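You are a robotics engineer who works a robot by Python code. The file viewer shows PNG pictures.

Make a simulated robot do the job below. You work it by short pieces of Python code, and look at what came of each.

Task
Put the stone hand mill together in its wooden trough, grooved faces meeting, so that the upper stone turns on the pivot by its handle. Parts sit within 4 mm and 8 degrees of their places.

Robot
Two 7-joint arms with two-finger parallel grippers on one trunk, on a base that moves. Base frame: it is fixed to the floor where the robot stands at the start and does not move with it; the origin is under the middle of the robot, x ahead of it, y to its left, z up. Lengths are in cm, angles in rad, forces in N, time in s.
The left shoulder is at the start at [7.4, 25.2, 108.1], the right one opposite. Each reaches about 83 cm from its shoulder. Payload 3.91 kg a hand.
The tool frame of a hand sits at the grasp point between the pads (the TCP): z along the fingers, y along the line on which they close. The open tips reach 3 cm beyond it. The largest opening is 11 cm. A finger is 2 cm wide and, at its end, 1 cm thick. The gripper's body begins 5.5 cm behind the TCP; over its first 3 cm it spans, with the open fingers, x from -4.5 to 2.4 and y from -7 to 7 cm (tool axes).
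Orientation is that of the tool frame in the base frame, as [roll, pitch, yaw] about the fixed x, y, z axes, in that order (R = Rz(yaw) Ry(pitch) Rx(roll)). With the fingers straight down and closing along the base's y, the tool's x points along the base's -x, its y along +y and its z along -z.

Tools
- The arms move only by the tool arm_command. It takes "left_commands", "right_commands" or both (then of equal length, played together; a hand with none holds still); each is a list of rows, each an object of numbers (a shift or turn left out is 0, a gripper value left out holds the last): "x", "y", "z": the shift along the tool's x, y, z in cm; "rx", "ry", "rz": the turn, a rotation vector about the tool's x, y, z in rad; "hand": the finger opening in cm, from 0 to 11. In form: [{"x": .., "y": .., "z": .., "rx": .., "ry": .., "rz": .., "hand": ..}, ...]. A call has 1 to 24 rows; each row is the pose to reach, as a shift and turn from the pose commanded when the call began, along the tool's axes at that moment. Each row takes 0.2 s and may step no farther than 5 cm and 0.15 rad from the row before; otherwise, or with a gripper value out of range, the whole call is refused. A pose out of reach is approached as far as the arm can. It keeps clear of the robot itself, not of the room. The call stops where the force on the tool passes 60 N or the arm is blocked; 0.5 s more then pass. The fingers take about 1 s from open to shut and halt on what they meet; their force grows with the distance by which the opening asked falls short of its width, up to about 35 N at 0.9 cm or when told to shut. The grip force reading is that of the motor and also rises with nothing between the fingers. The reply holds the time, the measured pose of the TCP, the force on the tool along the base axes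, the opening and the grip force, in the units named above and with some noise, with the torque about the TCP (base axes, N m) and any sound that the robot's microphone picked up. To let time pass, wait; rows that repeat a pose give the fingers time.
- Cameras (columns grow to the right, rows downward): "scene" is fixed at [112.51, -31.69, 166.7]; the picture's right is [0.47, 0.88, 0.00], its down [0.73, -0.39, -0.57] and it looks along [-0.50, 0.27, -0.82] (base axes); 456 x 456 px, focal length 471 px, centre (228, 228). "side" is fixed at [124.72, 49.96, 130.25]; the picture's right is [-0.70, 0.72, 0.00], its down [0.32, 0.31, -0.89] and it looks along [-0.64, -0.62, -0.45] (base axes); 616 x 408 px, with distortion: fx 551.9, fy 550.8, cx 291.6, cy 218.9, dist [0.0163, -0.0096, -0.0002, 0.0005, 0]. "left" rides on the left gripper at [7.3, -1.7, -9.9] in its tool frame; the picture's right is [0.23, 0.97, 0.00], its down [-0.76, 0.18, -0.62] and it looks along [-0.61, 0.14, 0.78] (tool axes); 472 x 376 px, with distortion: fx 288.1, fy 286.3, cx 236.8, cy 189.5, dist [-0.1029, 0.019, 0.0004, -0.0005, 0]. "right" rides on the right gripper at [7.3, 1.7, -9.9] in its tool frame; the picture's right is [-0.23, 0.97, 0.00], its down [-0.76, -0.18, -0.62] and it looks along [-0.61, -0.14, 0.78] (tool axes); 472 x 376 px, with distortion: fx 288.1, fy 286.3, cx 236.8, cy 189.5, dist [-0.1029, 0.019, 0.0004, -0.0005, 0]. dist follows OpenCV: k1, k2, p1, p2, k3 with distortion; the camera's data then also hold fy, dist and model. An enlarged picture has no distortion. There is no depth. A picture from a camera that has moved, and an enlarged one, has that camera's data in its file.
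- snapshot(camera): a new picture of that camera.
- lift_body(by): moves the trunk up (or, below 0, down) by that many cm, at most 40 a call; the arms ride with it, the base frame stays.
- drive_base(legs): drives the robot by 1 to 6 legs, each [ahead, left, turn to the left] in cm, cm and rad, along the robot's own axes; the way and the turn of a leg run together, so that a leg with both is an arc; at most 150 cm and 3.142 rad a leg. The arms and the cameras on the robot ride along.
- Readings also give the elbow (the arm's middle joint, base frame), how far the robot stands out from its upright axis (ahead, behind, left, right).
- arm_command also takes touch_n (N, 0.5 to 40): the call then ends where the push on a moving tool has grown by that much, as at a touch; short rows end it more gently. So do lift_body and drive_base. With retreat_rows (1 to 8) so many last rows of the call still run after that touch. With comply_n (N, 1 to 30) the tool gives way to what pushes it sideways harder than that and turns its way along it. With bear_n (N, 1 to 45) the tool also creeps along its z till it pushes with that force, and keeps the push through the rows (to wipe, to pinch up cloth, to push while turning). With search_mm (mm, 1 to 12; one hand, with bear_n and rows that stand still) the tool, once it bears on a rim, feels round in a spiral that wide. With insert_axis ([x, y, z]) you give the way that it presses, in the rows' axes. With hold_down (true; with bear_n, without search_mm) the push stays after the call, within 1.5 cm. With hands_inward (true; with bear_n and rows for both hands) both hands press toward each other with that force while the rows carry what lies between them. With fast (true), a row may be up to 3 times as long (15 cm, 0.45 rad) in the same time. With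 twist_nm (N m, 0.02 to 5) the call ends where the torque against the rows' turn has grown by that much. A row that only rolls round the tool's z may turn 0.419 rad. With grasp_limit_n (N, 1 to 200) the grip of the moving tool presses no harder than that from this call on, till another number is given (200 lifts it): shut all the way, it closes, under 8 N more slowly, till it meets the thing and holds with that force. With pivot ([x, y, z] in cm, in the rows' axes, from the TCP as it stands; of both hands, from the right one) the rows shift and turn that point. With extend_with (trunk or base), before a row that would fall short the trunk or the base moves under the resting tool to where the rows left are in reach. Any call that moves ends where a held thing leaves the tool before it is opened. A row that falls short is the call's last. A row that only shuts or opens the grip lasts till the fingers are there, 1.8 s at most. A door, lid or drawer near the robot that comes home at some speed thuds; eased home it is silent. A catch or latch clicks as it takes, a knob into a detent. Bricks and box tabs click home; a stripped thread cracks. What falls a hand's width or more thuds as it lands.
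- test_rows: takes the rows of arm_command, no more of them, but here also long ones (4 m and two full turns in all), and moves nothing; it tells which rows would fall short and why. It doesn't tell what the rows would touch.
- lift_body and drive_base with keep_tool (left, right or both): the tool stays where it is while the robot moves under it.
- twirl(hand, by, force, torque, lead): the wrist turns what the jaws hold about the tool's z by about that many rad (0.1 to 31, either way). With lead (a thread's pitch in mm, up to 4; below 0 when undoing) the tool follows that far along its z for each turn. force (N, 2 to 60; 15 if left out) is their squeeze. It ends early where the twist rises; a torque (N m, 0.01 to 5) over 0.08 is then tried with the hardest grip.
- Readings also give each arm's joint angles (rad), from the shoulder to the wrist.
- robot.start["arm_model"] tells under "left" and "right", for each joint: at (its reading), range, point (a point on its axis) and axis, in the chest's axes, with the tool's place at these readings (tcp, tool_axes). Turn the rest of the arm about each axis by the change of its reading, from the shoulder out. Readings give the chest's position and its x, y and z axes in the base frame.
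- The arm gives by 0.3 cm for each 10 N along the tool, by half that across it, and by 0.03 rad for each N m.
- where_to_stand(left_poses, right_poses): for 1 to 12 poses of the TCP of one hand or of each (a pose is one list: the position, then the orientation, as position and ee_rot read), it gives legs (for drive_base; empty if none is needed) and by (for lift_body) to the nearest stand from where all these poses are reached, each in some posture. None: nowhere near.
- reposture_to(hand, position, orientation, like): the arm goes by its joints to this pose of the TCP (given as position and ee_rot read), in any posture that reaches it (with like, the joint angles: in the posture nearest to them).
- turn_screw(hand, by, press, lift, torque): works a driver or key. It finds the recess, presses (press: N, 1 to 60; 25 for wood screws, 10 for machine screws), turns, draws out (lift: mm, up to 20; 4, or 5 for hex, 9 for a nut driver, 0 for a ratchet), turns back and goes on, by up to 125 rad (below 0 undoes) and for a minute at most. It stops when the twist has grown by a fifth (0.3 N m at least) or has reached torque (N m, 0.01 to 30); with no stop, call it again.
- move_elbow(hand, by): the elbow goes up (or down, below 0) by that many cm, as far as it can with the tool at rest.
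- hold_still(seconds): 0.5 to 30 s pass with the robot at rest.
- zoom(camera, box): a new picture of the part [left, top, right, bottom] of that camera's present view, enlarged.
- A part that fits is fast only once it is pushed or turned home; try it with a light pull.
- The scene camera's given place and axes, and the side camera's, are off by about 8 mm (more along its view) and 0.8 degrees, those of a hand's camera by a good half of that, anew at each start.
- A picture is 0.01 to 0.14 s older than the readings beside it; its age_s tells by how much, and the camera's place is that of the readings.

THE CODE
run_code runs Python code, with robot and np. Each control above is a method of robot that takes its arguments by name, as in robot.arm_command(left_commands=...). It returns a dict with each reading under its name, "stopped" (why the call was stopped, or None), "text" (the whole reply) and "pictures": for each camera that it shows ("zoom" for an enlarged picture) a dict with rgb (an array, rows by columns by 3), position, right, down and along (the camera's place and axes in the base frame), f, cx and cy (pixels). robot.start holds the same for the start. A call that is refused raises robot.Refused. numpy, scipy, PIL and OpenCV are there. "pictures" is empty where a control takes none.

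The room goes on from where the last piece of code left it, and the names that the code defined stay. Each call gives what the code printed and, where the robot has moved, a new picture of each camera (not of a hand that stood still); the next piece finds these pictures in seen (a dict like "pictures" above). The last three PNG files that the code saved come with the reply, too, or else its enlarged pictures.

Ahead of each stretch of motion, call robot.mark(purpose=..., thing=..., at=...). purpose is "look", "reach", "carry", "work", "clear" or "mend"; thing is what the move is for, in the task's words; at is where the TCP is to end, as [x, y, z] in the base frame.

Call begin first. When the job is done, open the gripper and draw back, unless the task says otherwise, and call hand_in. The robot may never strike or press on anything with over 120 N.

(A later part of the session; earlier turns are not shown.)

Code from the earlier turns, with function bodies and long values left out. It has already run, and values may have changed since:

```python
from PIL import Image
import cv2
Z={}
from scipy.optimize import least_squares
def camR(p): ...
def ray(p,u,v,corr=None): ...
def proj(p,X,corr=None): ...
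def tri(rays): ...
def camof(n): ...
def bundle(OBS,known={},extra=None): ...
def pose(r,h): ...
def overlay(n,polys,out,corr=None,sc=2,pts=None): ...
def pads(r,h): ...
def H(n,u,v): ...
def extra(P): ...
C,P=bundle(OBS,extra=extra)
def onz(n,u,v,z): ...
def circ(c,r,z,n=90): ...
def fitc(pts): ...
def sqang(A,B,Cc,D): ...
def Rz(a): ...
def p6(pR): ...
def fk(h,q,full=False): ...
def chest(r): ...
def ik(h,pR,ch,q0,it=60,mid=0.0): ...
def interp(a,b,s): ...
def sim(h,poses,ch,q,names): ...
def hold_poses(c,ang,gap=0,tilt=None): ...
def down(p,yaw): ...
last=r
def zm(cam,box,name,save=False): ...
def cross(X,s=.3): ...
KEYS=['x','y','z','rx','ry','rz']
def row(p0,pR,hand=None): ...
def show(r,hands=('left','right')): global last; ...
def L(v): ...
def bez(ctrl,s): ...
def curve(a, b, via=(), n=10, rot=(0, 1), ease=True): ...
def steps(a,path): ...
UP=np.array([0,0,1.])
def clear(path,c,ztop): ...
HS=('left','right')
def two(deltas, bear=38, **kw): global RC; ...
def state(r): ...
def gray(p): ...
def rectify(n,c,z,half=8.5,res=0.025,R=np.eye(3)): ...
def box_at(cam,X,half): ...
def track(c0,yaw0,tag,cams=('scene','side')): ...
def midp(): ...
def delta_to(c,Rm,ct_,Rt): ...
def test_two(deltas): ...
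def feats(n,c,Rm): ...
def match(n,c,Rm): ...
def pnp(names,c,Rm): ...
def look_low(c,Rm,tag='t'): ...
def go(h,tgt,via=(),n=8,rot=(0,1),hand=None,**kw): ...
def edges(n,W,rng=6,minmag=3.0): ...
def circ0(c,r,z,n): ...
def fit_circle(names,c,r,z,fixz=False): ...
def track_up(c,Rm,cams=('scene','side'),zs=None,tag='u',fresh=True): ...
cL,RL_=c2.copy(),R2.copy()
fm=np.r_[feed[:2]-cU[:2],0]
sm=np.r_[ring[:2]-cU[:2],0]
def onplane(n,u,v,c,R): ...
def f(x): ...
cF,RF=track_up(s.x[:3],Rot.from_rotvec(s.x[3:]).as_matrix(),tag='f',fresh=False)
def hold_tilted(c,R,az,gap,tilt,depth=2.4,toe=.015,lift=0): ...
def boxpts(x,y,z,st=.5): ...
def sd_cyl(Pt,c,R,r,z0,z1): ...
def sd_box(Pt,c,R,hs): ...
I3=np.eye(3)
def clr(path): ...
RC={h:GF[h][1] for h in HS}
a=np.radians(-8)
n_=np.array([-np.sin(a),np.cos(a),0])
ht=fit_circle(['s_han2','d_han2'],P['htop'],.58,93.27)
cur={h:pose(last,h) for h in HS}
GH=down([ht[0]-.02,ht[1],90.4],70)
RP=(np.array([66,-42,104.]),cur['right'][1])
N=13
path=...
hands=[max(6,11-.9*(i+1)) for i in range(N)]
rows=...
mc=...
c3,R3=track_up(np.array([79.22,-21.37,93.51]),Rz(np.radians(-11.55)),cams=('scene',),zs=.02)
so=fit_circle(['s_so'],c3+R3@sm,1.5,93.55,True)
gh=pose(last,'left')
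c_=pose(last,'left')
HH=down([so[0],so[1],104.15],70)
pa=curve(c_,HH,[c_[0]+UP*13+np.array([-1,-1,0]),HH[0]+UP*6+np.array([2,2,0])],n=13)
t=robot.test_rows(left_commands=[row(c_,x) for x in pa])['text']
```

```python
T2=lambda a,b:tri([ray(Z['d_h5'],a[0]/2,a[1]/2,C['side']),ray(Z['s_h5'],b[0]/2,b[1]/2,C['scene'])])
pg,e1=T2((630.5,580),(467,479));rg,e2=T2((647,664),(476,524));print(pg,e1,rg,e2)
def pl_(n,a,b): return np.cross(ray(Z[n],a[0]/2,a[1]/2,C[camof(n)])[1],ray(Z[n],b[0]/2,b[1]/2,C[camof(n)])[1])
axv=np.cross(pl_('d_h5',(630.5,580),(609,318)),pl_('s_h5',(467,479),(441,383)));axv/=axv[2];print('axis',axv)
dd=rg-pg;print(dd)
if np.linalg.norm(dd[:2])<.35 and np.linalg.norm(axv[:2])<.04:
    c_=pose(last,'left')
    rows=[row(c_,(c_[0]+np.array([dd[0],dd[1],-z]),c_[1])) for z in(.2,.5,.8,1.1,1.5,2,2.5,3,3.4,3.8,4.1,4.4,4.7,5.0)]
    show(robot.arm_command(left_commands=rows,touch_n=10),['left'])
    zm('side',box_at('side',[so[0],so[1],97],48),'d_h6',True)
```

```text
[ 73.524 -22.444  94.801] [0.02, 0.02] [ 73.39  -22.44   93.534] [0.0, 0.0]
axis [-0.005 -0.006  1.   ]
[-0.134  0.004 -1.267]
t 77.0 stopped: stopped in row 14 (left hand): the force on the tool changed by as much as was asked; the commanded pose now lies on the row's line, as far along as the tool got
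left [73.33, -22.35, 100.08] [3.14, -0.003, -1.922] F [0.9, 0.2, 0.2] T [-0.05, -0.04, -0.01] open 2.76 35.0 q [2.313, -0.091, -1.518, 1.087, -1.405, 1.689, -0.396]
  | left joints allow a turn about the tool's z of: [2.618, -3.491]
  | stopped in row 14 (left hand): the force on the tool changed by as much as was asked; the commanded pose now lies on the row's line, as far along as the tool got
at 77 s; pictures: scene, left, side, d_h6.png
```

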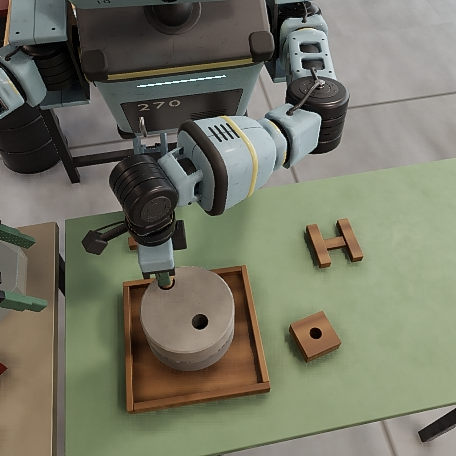

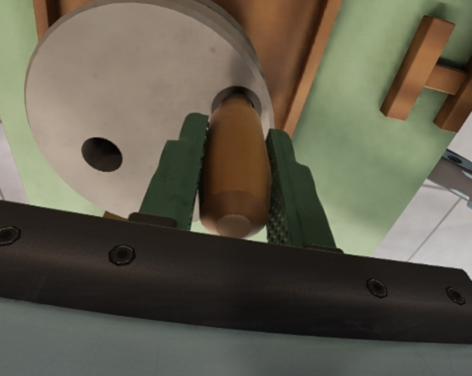

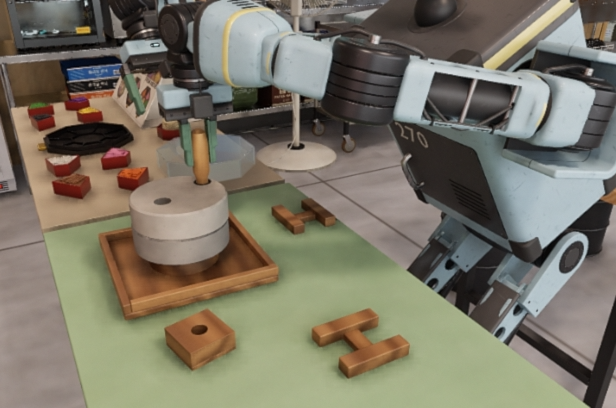

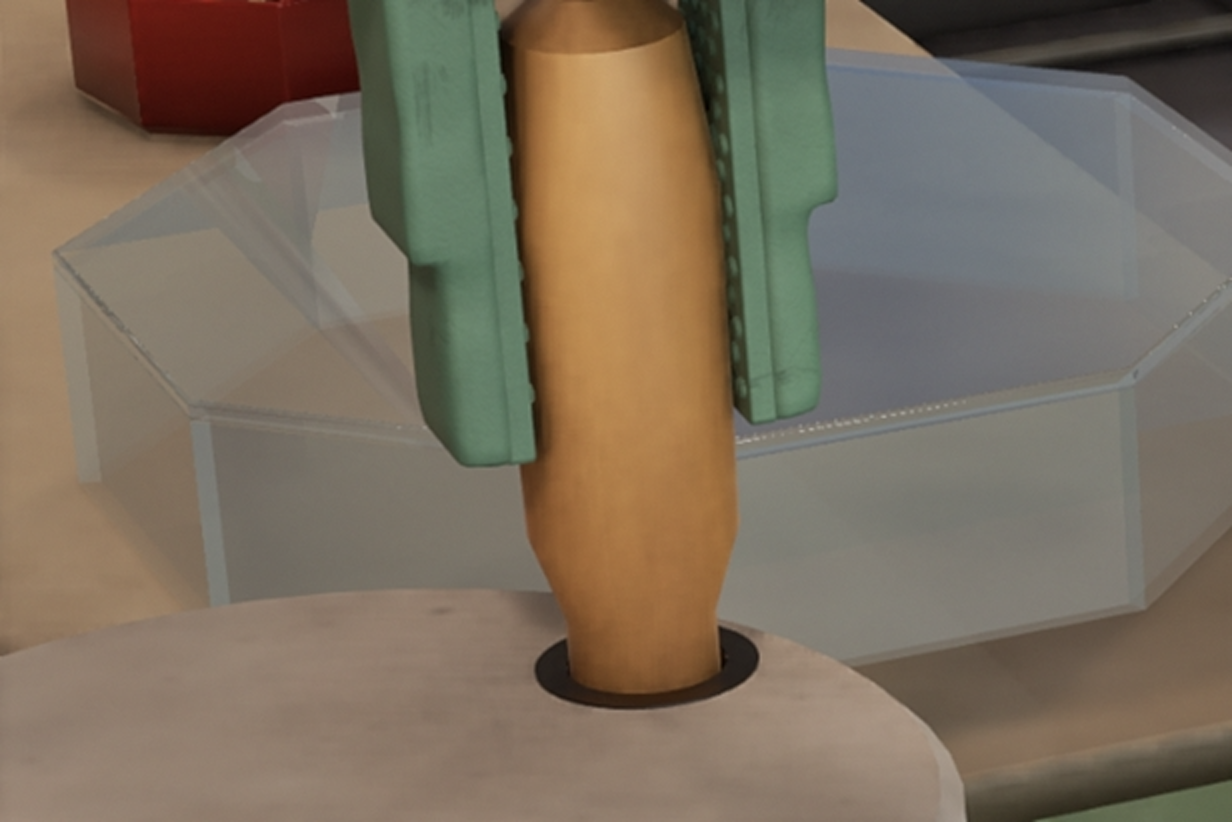

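```python
p=Z['r_g0'];sc=8
im=(255*(p['rgb'][25:120,30:125]/255.)**.45).astype(np.uint8);im=cv2.resize(im,None,fx=sc,fy=sc,interpolation=cv2.INTER_CUBIC);raw=im.copy()
s0=cF+RF@sm;sh=np.array([73.8,72.5])-proj(p,circ0([0,0],1.5,0,40)@RF.T+s0,C['right']).mean(0);print(sh)
for r_,dz,col in[(1.5,0,(255,0,0)),(1.05,0,(255,0,0)),(1.05,-3.3,(0,255,0)),(1.05,-4.0,(0,0,255))]:
    uv=(proj(p,circ([0,0],r_,dz)@RF.T+s0,C['right'])+sh-[30,25])*sc
    cv2.polylines(im,[np.round(uv).astype(np.int32)],False,col,1,cv2.LINE_AA)
Image.fromarray(np.hstack([raw,im])).save('o1.png')
```

```text
[ 4.116 -2.087]
at 77 s; pictures: o1.png
```

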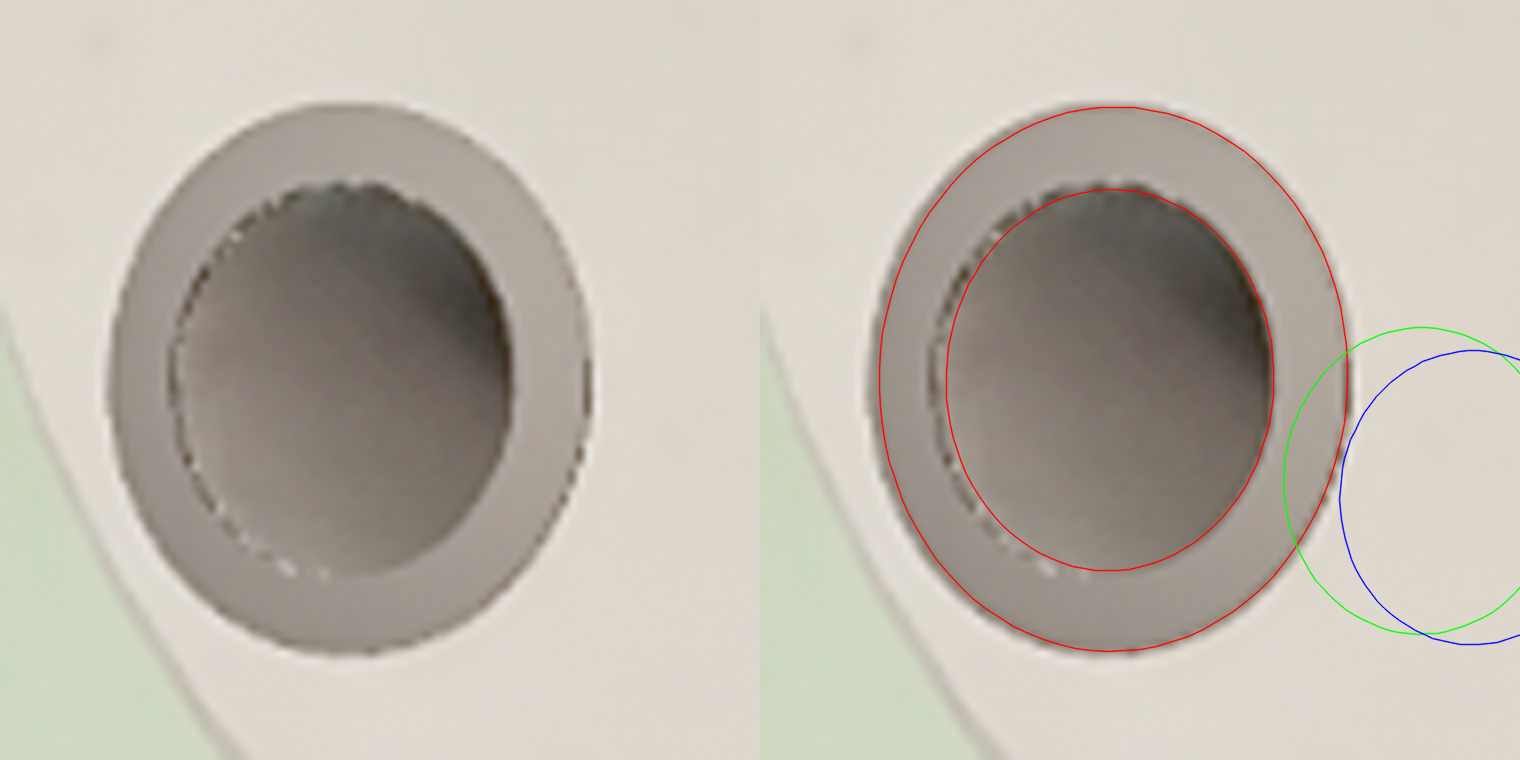

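```python
robot.mark(purpose='work',thing='handle',at=L(last['left_position']))
show(robot.arm_command(left_commands=[{'z':0}]*6,bear_n=25),['left'])
zm('side',box_at('side',[so[0],so[1],97],48),'d_h7')
Image.fromarray(cv2.resize(np.hstack([Z['d_h6']['rgb'][:,170:450],Z['d_h7']['rgb'][:,170:450]]),None,fx=2,fy=2,interpolation=cv2.INTER_CUBIC)).save('o1.png')
p=dict(Z['s_so']);p['rgb']=(255*np.clip(p['rgb']/60.,0,1)**.6).astype(np.uint8)
overlay(p,[circ(so,1.06,93.5-3.3)[20:35],circ(so,1.06,93.5-3.3)[55:70]],'o2.png',C['scene'])
```

```text
t 78.3 stopped: None
left [73.46, -22.43, 100.1] [-3.14, -0.007, -1.92] F [-0.2, -0.5, 24.1] T [0.02, 0.02, 0.02] open 2.76 34.5 q [2.311, -0.089, -1.518, 1.091, -1.41, 1.686, -0.394]
  | left_mean force: [0.34, 0.09, 19.37]
  | right_mean force: [-0.16, 0.22, -0.24]
  | left joints allow a turn about the tool's z of: [2.618, -3.491]
at 78 s; pictures: scene, side, o1.png, o2.png
```

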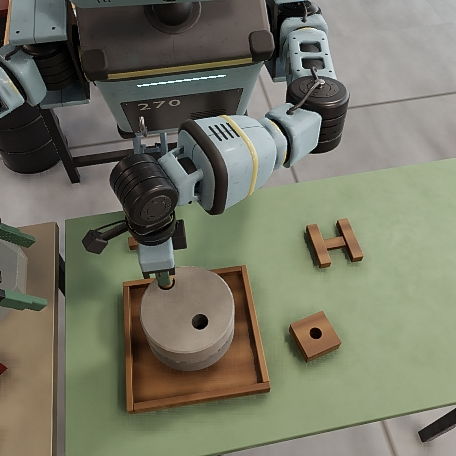

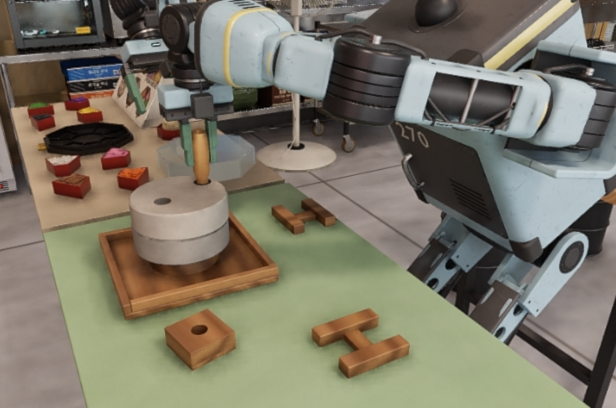

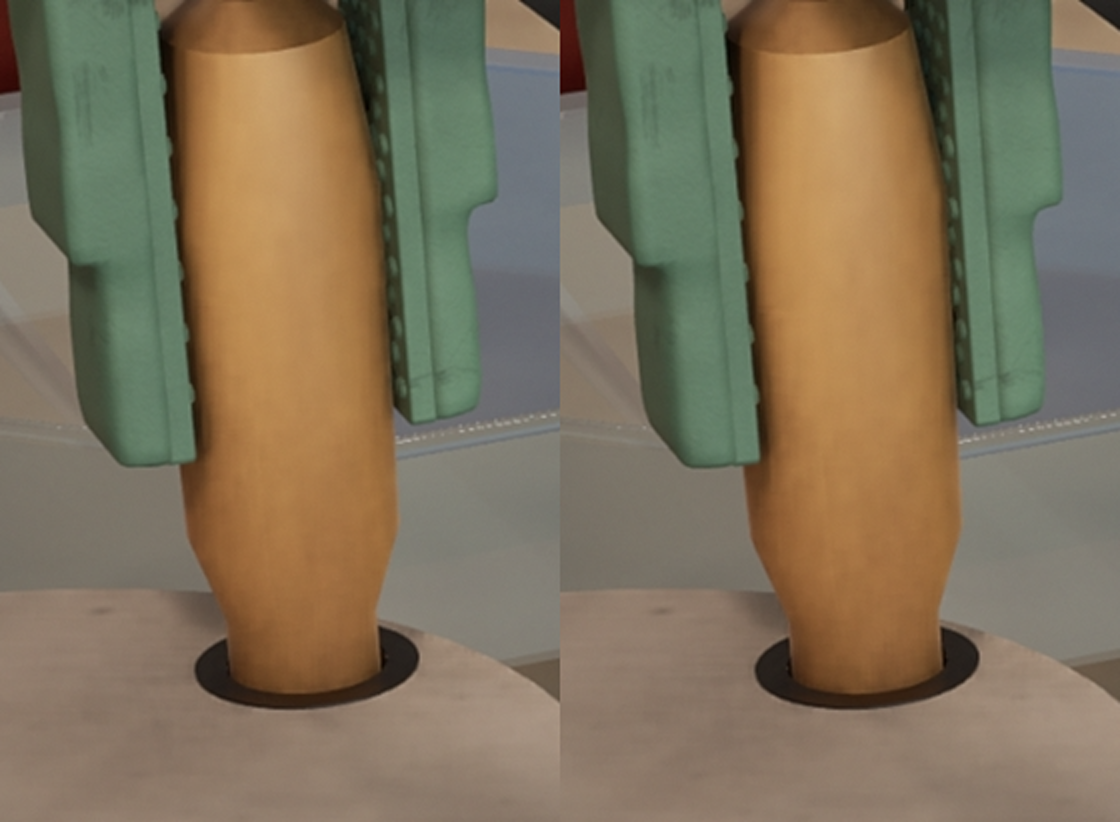

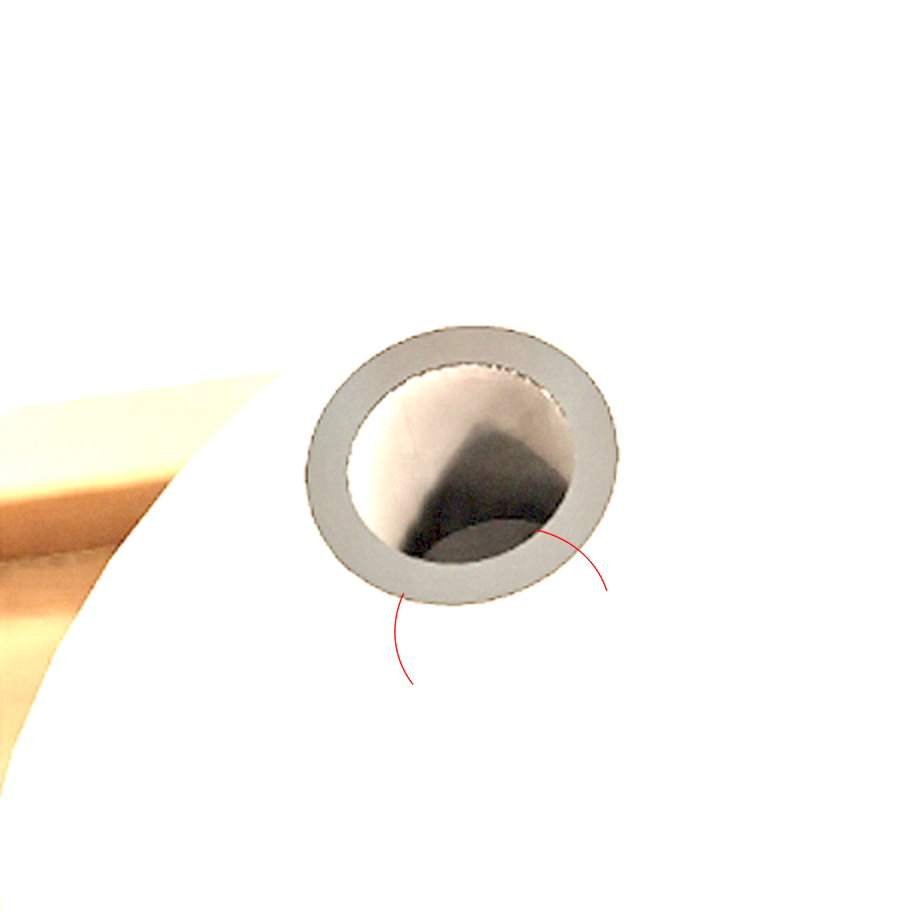

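```python
c_=pose(last,'left');cc=np.array([79.19,-21.33,0]);rv=np.array([so[0],so[1],0])-cc
offs=[UP*.55]+[UP*.6+Rz(-a)@rv-rv for a in np.linspace(0,np.pi/2,11)[1:]]
robot.mark(purpose='work',thing='handle',at=L(c_[0]+offs[-1]-UP*.6))
show(robot.arm_command(left_commands=[row(c_,(c_[0]+o,c_[1])) for o in offs[:1]]),['left'])
show(robot.arm_command(left_commands=[row(c_,(c_[0]+o-offs[0],c_[1])) for o in offs[1:]],touch_n=22),['left']);print(c_[0]+offs[-1])
zm('side',box_at('side',[79.2,-21.3,92],105),'d_h8',True)
```

```text
t 78.8 stopped: None
left [73.46, -22.44, 100.11] [-3.141, -0.006, -1.922] F [1.5, 0.1, 13.8] T [-0.03, -0.04, 0.02] open 2.76 35.2 q [2.311, -0.089, -1.518, 1.094, -1.408, 1.688, -0.393]
  | left joints allow a turn about the tool's z of: [2.618, -3.491]
t 80.5 stopped: stopped in row 4 (left hand): the force on the tool changed by as much as was asked; the commanded pose now lies on the row's line, as far along as the tool got
left [73.52, -20.82, 100.04] [-3.139, -0.013, -1.923] F [-0.8, -1.8, -1.8] T [0.1, 0.06, -0.05] open 2.76 34.8 q [2.307, -0.026, -1.511, 1.187, -1.408, 1.681, -0.365]
  | left joints allow a turn about the tool's z of: [2.618, -3.665]
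  | stopped in row 4 (left hand): the force on the tool changed by as much as was asked; the commanded pose now lies on the row's line, as far along as the tool got
[ 78.16  -15.524 100.7  ]
at 81 s; pictures: scene, left, side, d_h8.png
```

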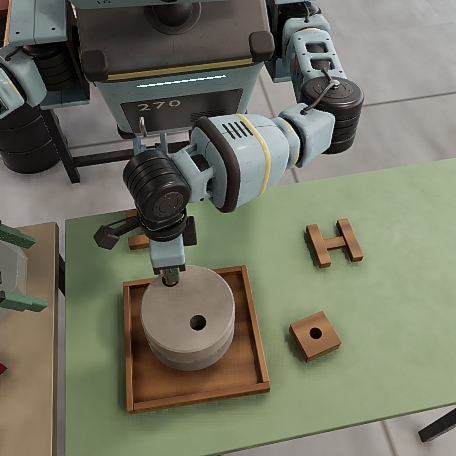

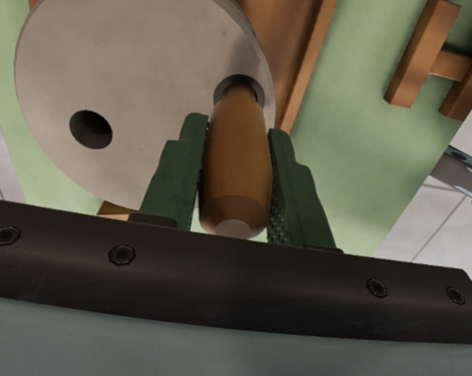

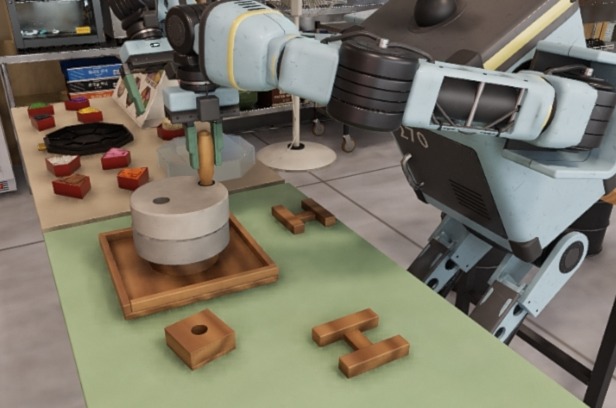

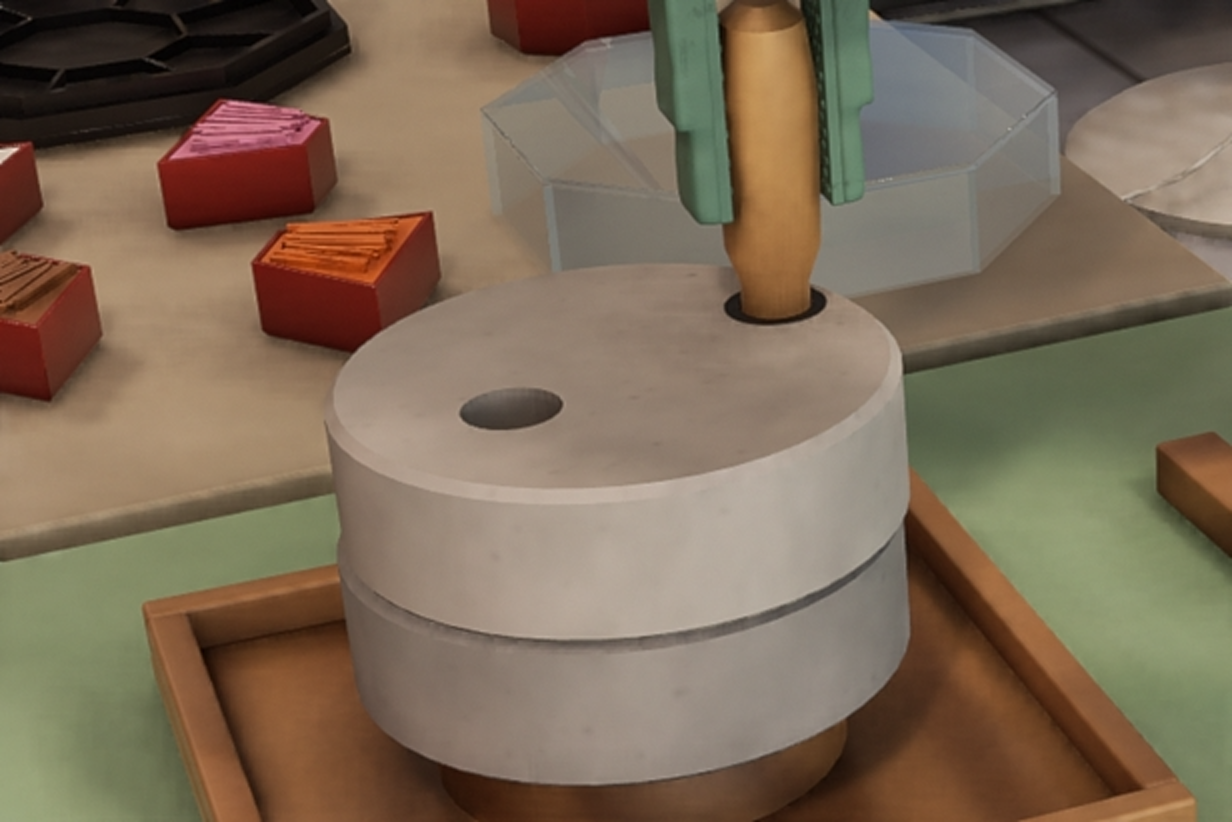

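```python
zm('scene',box_at('scene',c3,60),'s_u');zm('side',box_at('side',c3,80),'d_u')
fd=onz('d_h8',511.5/2,408.5/2,93.5);yaw=np.arctan2(*(fd-c3)[[1,0]])-np.arctan2(fm[1],fm[0]);print(np.degrees(yaw))
c4,R4=track_up(c3,Rz(yaw),zs=.05,fresh=False);print('socket',c4+R4@sm)
zm('scene',[110,250,290,430],'s_tr3')
Image.fromarray(np.hstack([Z['s_tr2']['rgb'],Z['s_tr3']['rgb'],cv2.absdiff(Z['s_tr2']['rgb'],Z['s_tr3']['rgb'])*2])).save('o3.png')
```

```text
-16.767346062559586
n 402 med 0.25 top [ 79.094 -21.196  93.507] tilt [-0.006  0.075] yaw -18.99 bottom [ 79.088 -21.196  89.007] top-mid [ 9.194 10.199 -8.608]
socket [ 73.212 -21.54   93.515]
at 81 s; pictures: o_s_u.png, o_d_u.png, o3.png
```

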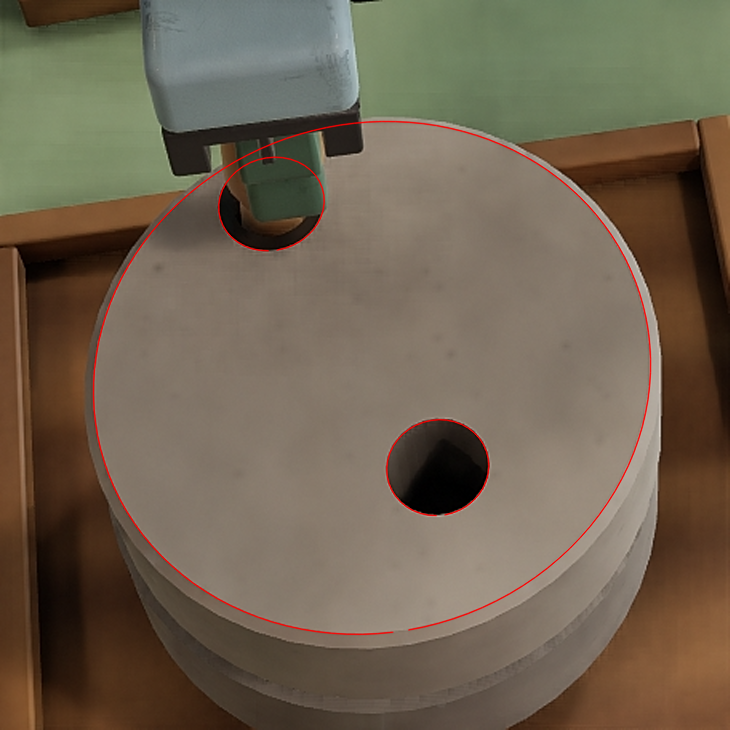

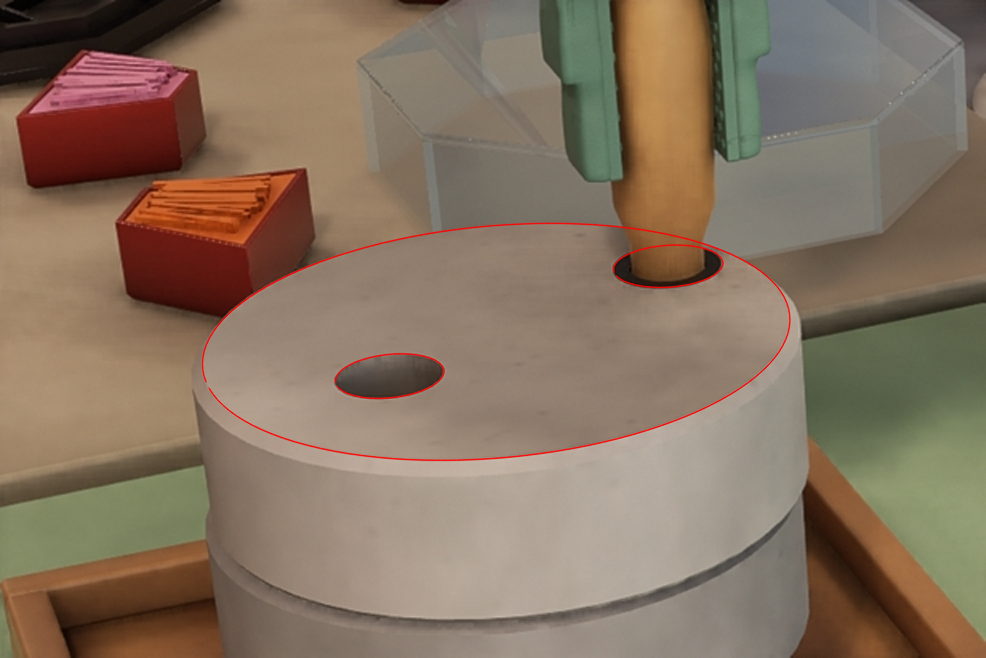

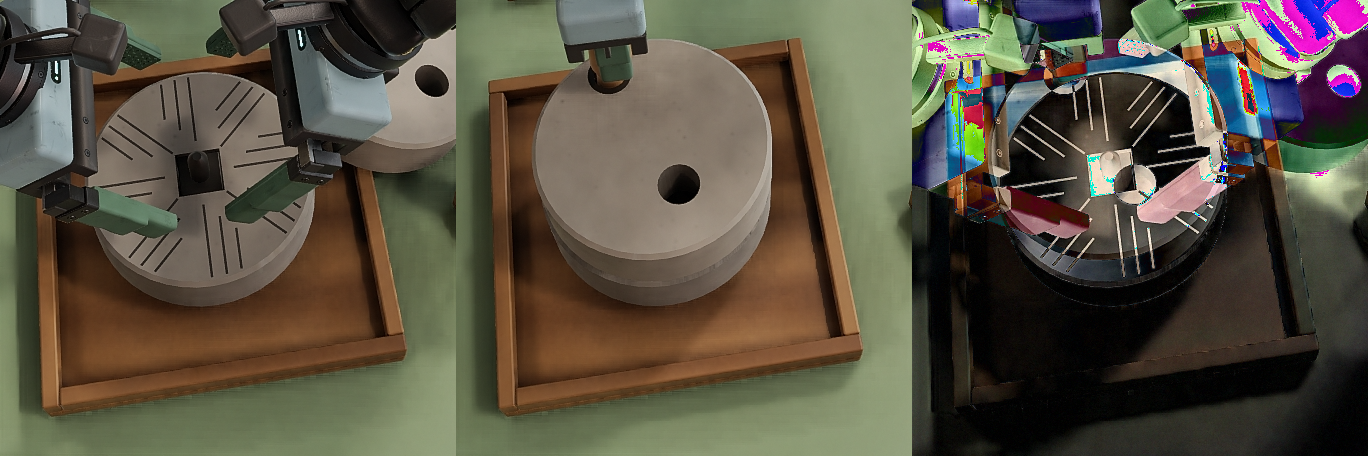

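```python
c_=pose(last,'left');rv=np.r_[c_[0][:2],0]-cc;r0=np.linalg.norm(rv)
pa=[(np.r_[cc[:2],c_[0][2]]+Rz(-a)@rv*(r0+(6.05-r0)*min(1,a/.25))/r0,Rz(-a)@c_[1]) for a in np.linspace(0,np.radians(48),8)[1:]]
robot.mark(purpose='work',thing='handle',at=L(pa[-1][0]))
show(robot.arm_command(left_commands=[row(c_,x) for x in pa],touch_n=26),['left']);print(pa[-1][0])
zm('side',box_at('side',[79.2,-21.3,94],115),'d_h8',True);zm('scene',box_at('scene',c3,60),'s_u',True);
```

```text
t 83.2 stopped: None
left [75.2, -16.86, 100.03] [-3.124, -0.013, -2.766] F [-4.6, -8.0, 0.3] T [-0.16, -0.08, 0.08] open 2.76 35.5 q [2.276, 0.106, -1.466, 1.314, -1.438, 1.709, -1.206]
  | left joints allow a turn about the tool's z of: [1.745, -4.538]
[ 75.561 -16.489 100.04 ]
at 83 s; pictures: scene, left, side, d_h8.png, s_u.png
```

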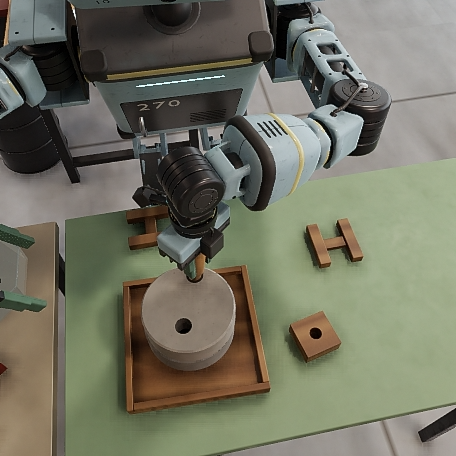

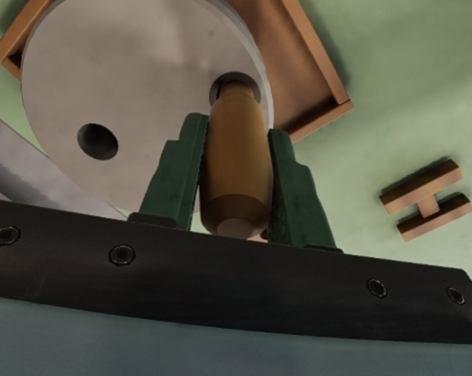

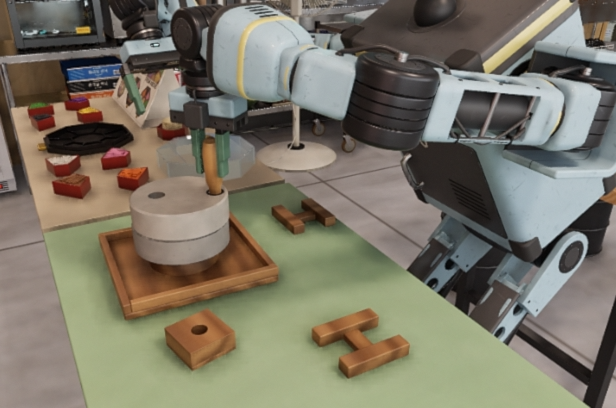

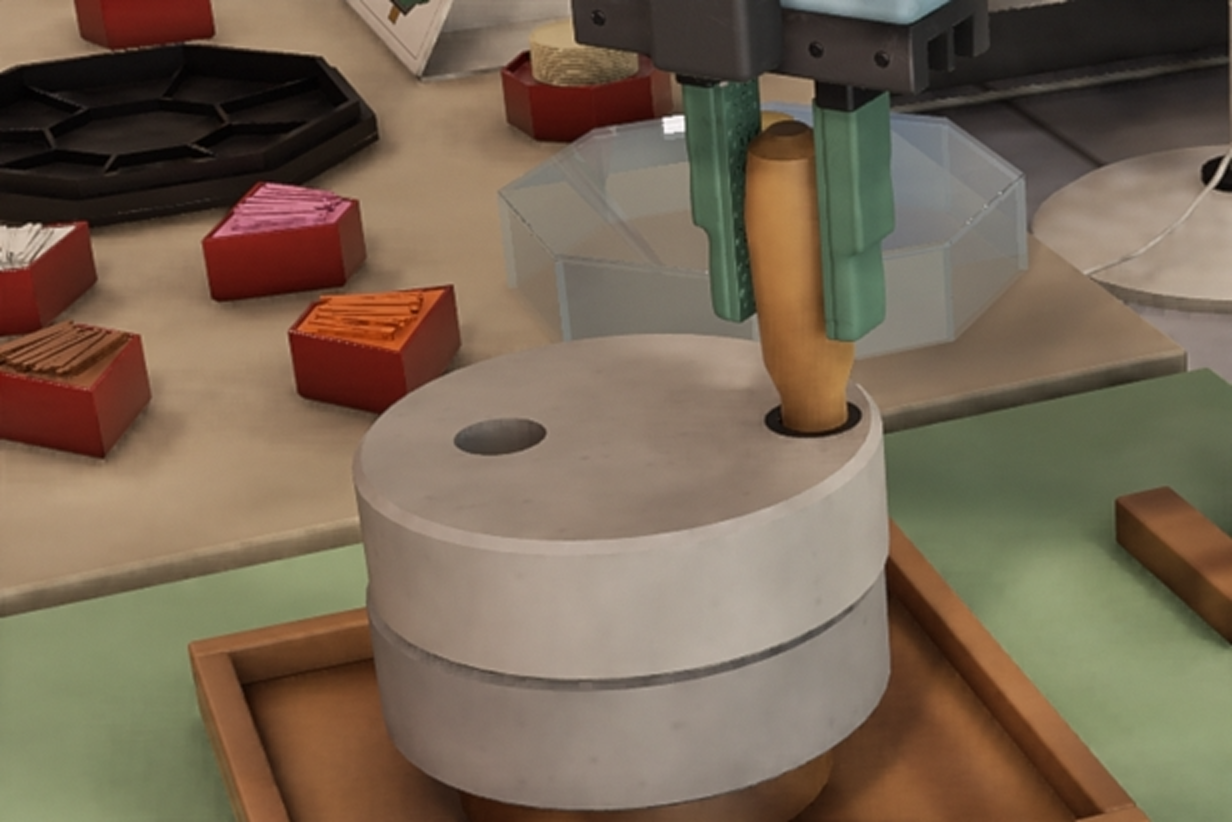

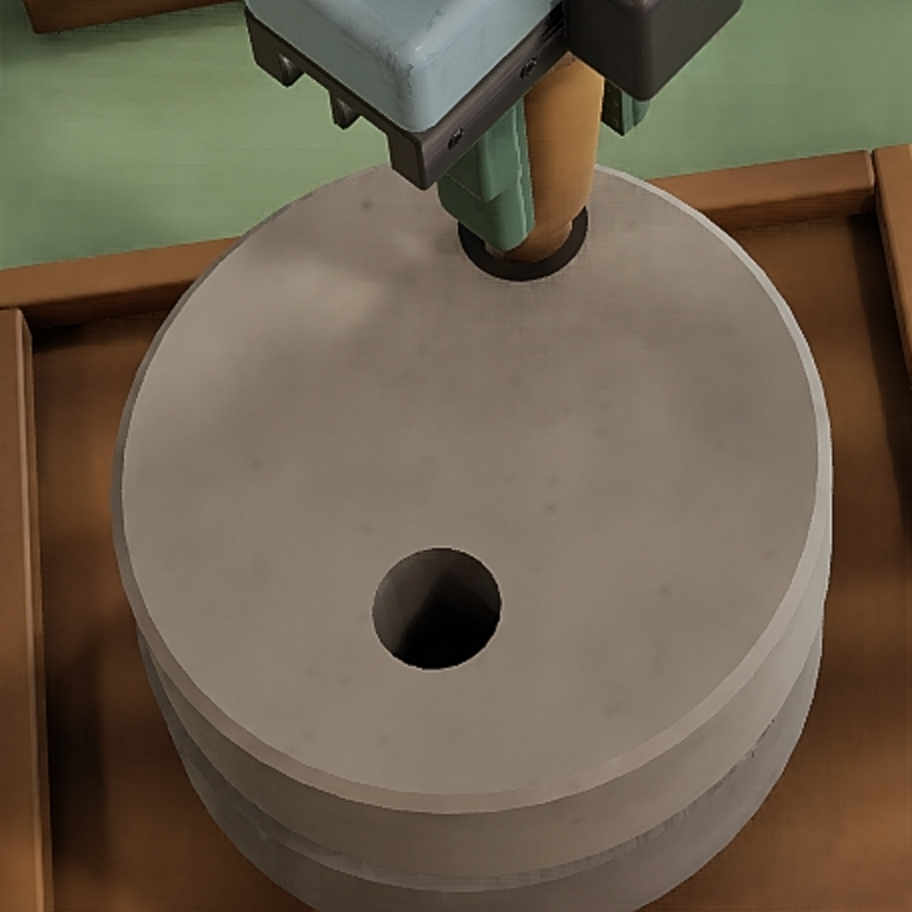

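```python
zm('side',box_at('side',c3,80),'d_u')
fd=onz('s_u',437/2,608/2,93.5);sk=onz('s_u',523/2,226/2,93.55);yaw=np.arctan2(*(fd-sk)[[1,0]])-np.arctan2(fm[1],fm[0])
c4,R4=track_up(c4,Rz(yaw),zs=.05,fresh=False);sk=c4+R4@sm;print('socket',sk,'hand',last['left_position'],'lower was',cL)
def lower_centre(names):
    # outline of the lower stone: its bottom rim toward each camera and its two flanks
    x=np.array([cL[0],cL[1]])
    for rng in(6,4,3):
        E=[]
        for n in names:
            v=Z[n]['position'][:2]-x;a0=np.arctan2(v[1],v[0]);a=a0+np.linspace(-1.45,1.45,80)
            m=np.c_[7.99*np.cos(a),7.99*np.sin(a),np.full(80,84.8)];e=edges(n,m+np.r_[x,0],rng,1.5);e[2][[0,-1]]=False;E.append((n,m,e))
        s=least_squares(lambda y:np.concatenate([((proj(Z[n],m+np.r_[y,0],C[camof(n)])-e[0])*e[1]).sum(1)[e[2]] for n,m,e in E]),x,loss='cauchy',f_scale=.5);x=s.x
    return x,np.median(np.abs(s.fun))
zm('scene',[110,250,290,430],'s_tr3')
print(lower_centre(['s_tr2']),lower_centre(['s_tr3']),lower_centre(['d_h8']))
```

```text
n 392 med 0.25 top [ 79.199 -21.115  93.506] tilt [-0.04   0.099] yaw -60.14 bottom [ 79.191 -21.119  89.006] top-mid [ 8.459  8.31  -8.594]
socket [ 74.543 -17.504  93.512] hand [75.2, -16.86, 100.03] lower was [ 79.246 -21.383  88.934]
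(array([ 79.261, -21.402]), np.float64(0.006651310075890927)) (array([ 79.246, -21.369]), np.float64(0.013384938406441506)) (array([ 79.376, -21.243]), np.float64(0.24017458011618933))
at 83 s; pictures: o_s_u.png, o_d_u.png
```

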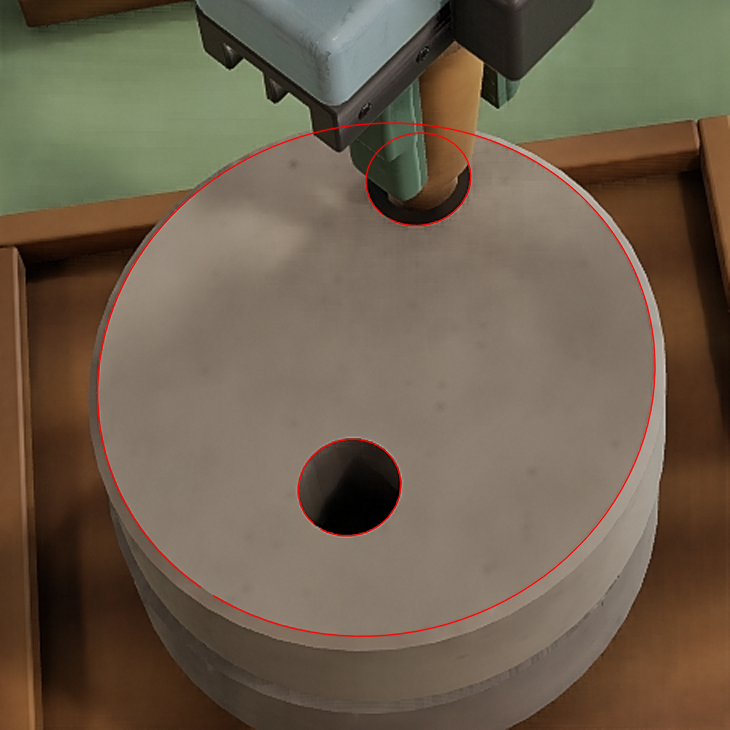

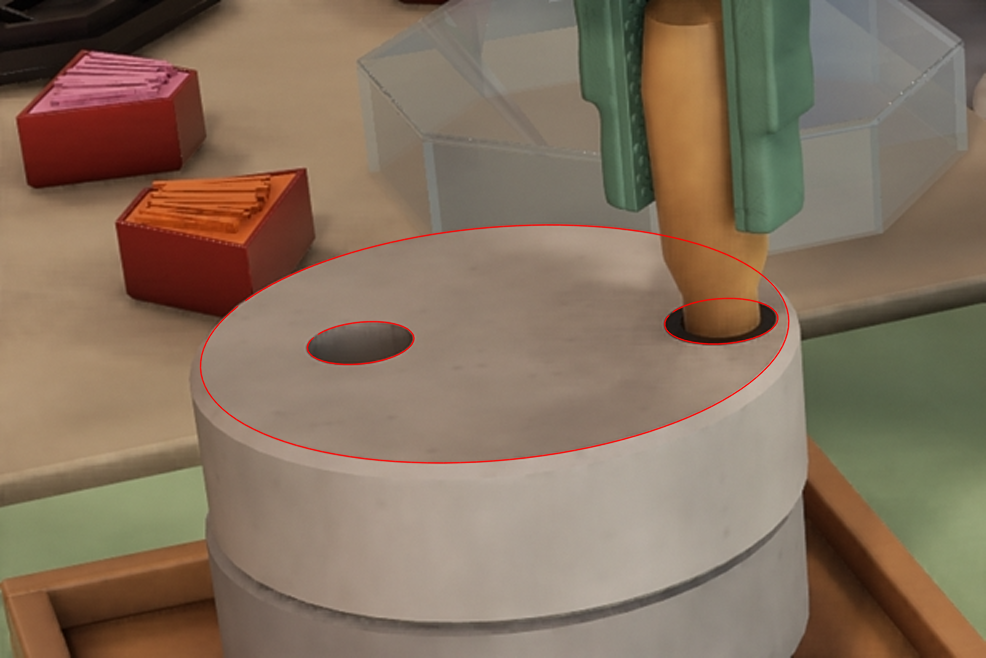

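```python
c_=pose(last,'left')
offs=[(-.3,-.4),(-.55,-.85),(-.65,-1.35),(-.7,-1.8)]
robot.mark(purpose='work',thing='handle',at=L([74.6,-18.0,100.0]))
show(robot.arm_command(left_commands=[row(c_,(c_[0]+np.r_[o,0],c_[1])) for o in offs]),['left'])
c4,R4=track_up(c4,R4,zs=.05);print(c4+R4@sm)
```

```text
t 84.4 stopped: None
left [74.82, -17.97, 100.08] [3.131, -0.008, -2.763] F [-1.5, 7.2, 0.5] T [0.51, 0.01, -0.01] open 2.76 35.3 q [2.279, 0.047, -1.473, 1.248, -1.436, 1.731, -1.213]
  | left joints allow a turn about the tool's z of: [1.745, -4.538]
n 390 med 0.25 top [ 79.203 -21.34   93.51 ] tilt [-0.024  0.094] yaw -58.95 bottom [ 79.196 -21.342  89.01 ] top-mid [ 8.683  8.545 -8.62 ]
[ 74.473 -17.827  93.516]
at 84 s; pictures: scene, left, side, o_s_u.png, o_d_u.png
```

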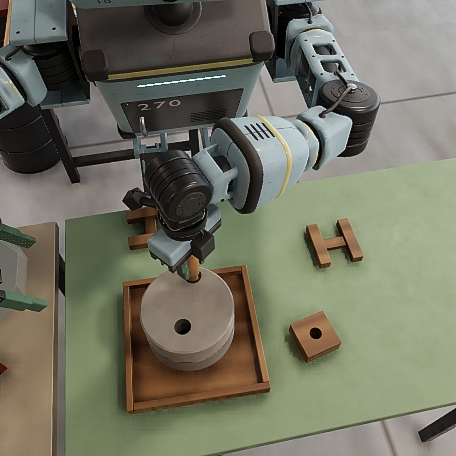

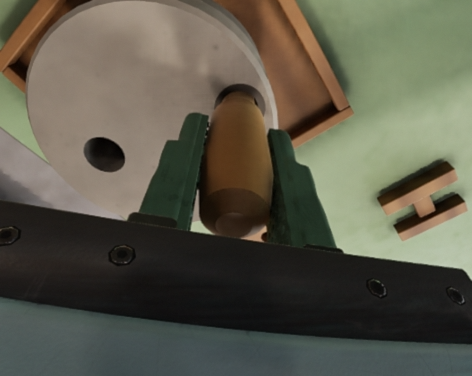

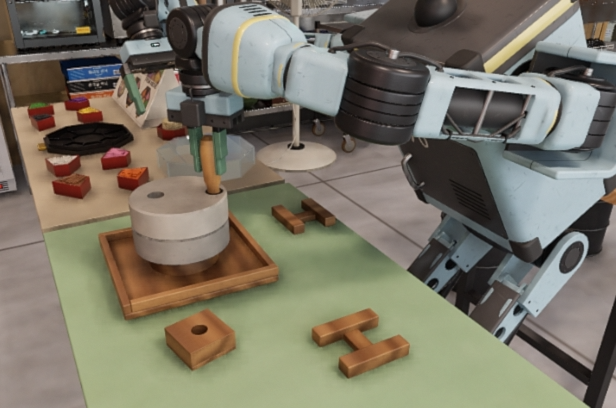

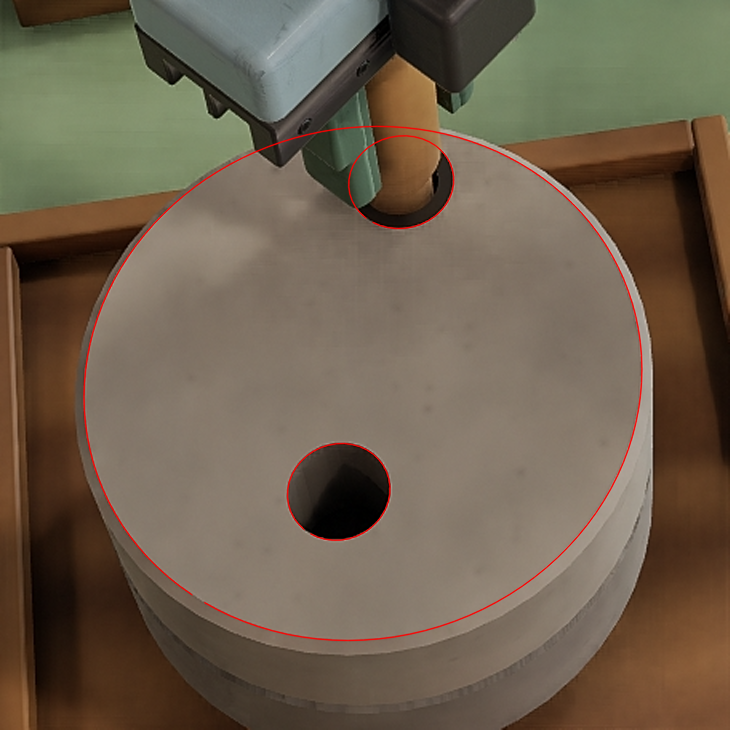

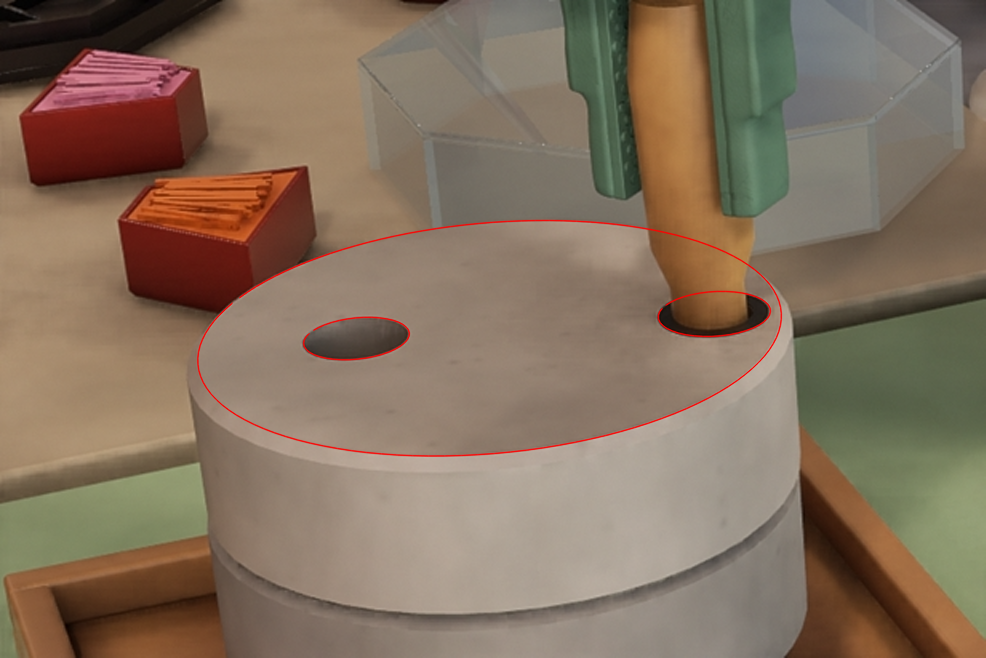

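```python
c_=pose(last,'left');END=(np.array([68,4,110.]),c_[1]);st=(c_[0]+np.array([-.15,.6,0]),c_[1])
pa=curve(st,END,[st[0]+UP*10,st[0]+UP*13+np.array([-1,2,0])],n=11)
rows=[row(c_,st,3.6),row(c_,st,7)]+[row(c_,x,11) for x in pa]
ps=[st]+pa
mc=min(sd_cyl(np.vstack([p+boxpts((-1,1),(s*3.5,s*7),(-5,3))@R.T for s in(-1,1)]),np.r_[(c4+R4@sm)[:2],93.5],I3,1.5,0,9.7) for p,R in[interp(a,b,s) for a,b in zip(ps,ps[1:]) for s in(.5,1)])
t=robot.test_rows(left_commands=rows)['text'];print(mc,t)
if mc>1 and t.startswith('every'):
    robot.mark(purpose='clear',thing='handle',at=L(END[0]))
    show(robot.arm_command(left_commands=rows))
    c5,R5=track_up(c4,R4,zs=.1);sk=c5+R5@sm;print('socket',sk)
    zm('side',box_at('side',[79.2,-21.3,92],125),'d_end',True);zm('scene',[110,225,290,405],'s_end',True)
    zm('scene',[110,250,290,430],'s_tr4');print(lower_centre(['s_tr4']))
```

```text
0.9735295665404818 every row is in reach
at 84 s; pictures: scene, side
```

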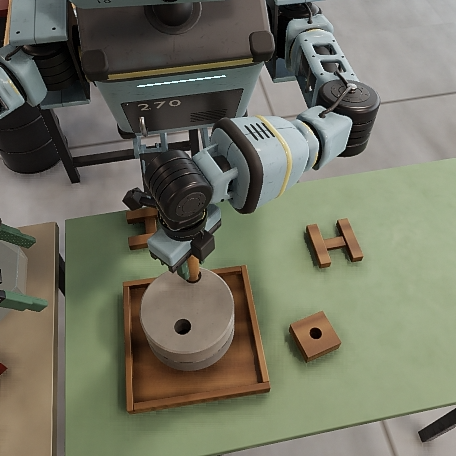

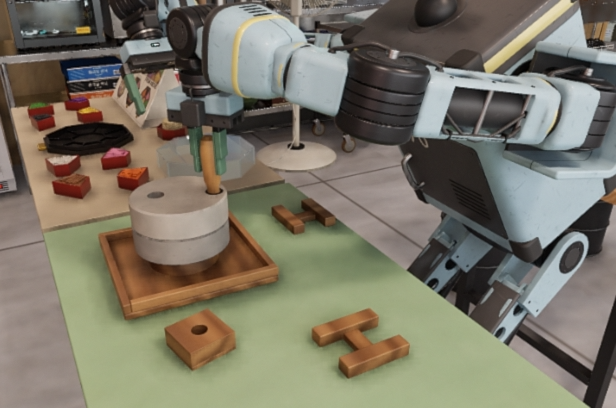

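```python
pa=curve(st,END,[st[0]+UP*10,st[0]+UP*11,st[0]+UP*12+np.array([0,1,0])],n=11)
rows=[row(c_,st,3.6),row(c_,st,7)]+[row(c_,x,11) for x in pa]
ps=[st]+pa
mc=min(sd_cyl(np.vstack([p+boxpts((-1,1),(s*3.5,s*7),(-5,3))@R.T for s in(-1,1)]),np.r_[(c4+R4@sm)[:2],93.5],I3,1.5,0,9.7) for p,R in[interp(a,b,s) for a,b in zip(ps,ps[1:]) for s in(.5,1)])
t=robot.test_rows(left_commands=rows)['text'];print(mc,t)
if mc>1 and t.startswith('every'):
    robot.mark(purpose='clear',thing='handle',at=L(END[0]))
    show(robot.arm_command(left_commands=rows))
    c5,R5=track_up(c4,R4,zs=.1);sk=c5+R5@sm;print('socket',sk)
    zm('side',box_at('side',[79.2,-21.3,92],125),'d_end',True);zm('scene',[110,225,290,405],'s_end',True)
    zm('scene',[110,250,290,430],'s_tr4');print(lower_centre(['s_tr4']))
```

```text
1.546150164751309 every row is in reach
t 88.0 stopped: None
left [67.96, 4.18, 109.54] [-3.132, -0.01, -2.766] F [-0.3, 0.3, -0.4] T [-0.01, 0.0, 0.01] open 10.99 0.1 q [2.531, 0.691, -1.398, 2.011, -1.075, 1.799, -1.023]
right [66.29, -42.06, 104.14] [3.134, -0.559, 1.45] F [-0.4, -0.5, -0.4] T [0.02, -0.03, -0.01] open 10.98 0.0 q [2.018, 0.934, -1.052, 1.499, -1.129, 1.77, -1.077]
  | left joints allow a turn about the tool's z of: [2.094, -4.189]
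n 385 med 0.25 top [ 79.204 -21.341  93.508] tilt [-0.036  0.075] yaw -58.98 bottom [ 79.198 -21.343  89.008] top-mid [ 12.079  -2.401 -13.332]
socket [ 74.476 -17.825  93.512]
(array([ 79.248, -21.37 ]), np.float64(0.009909676931996167))
at 88 s; pictures: scene, left, side, o_d_u.png, d_end.png, s_end.png
```

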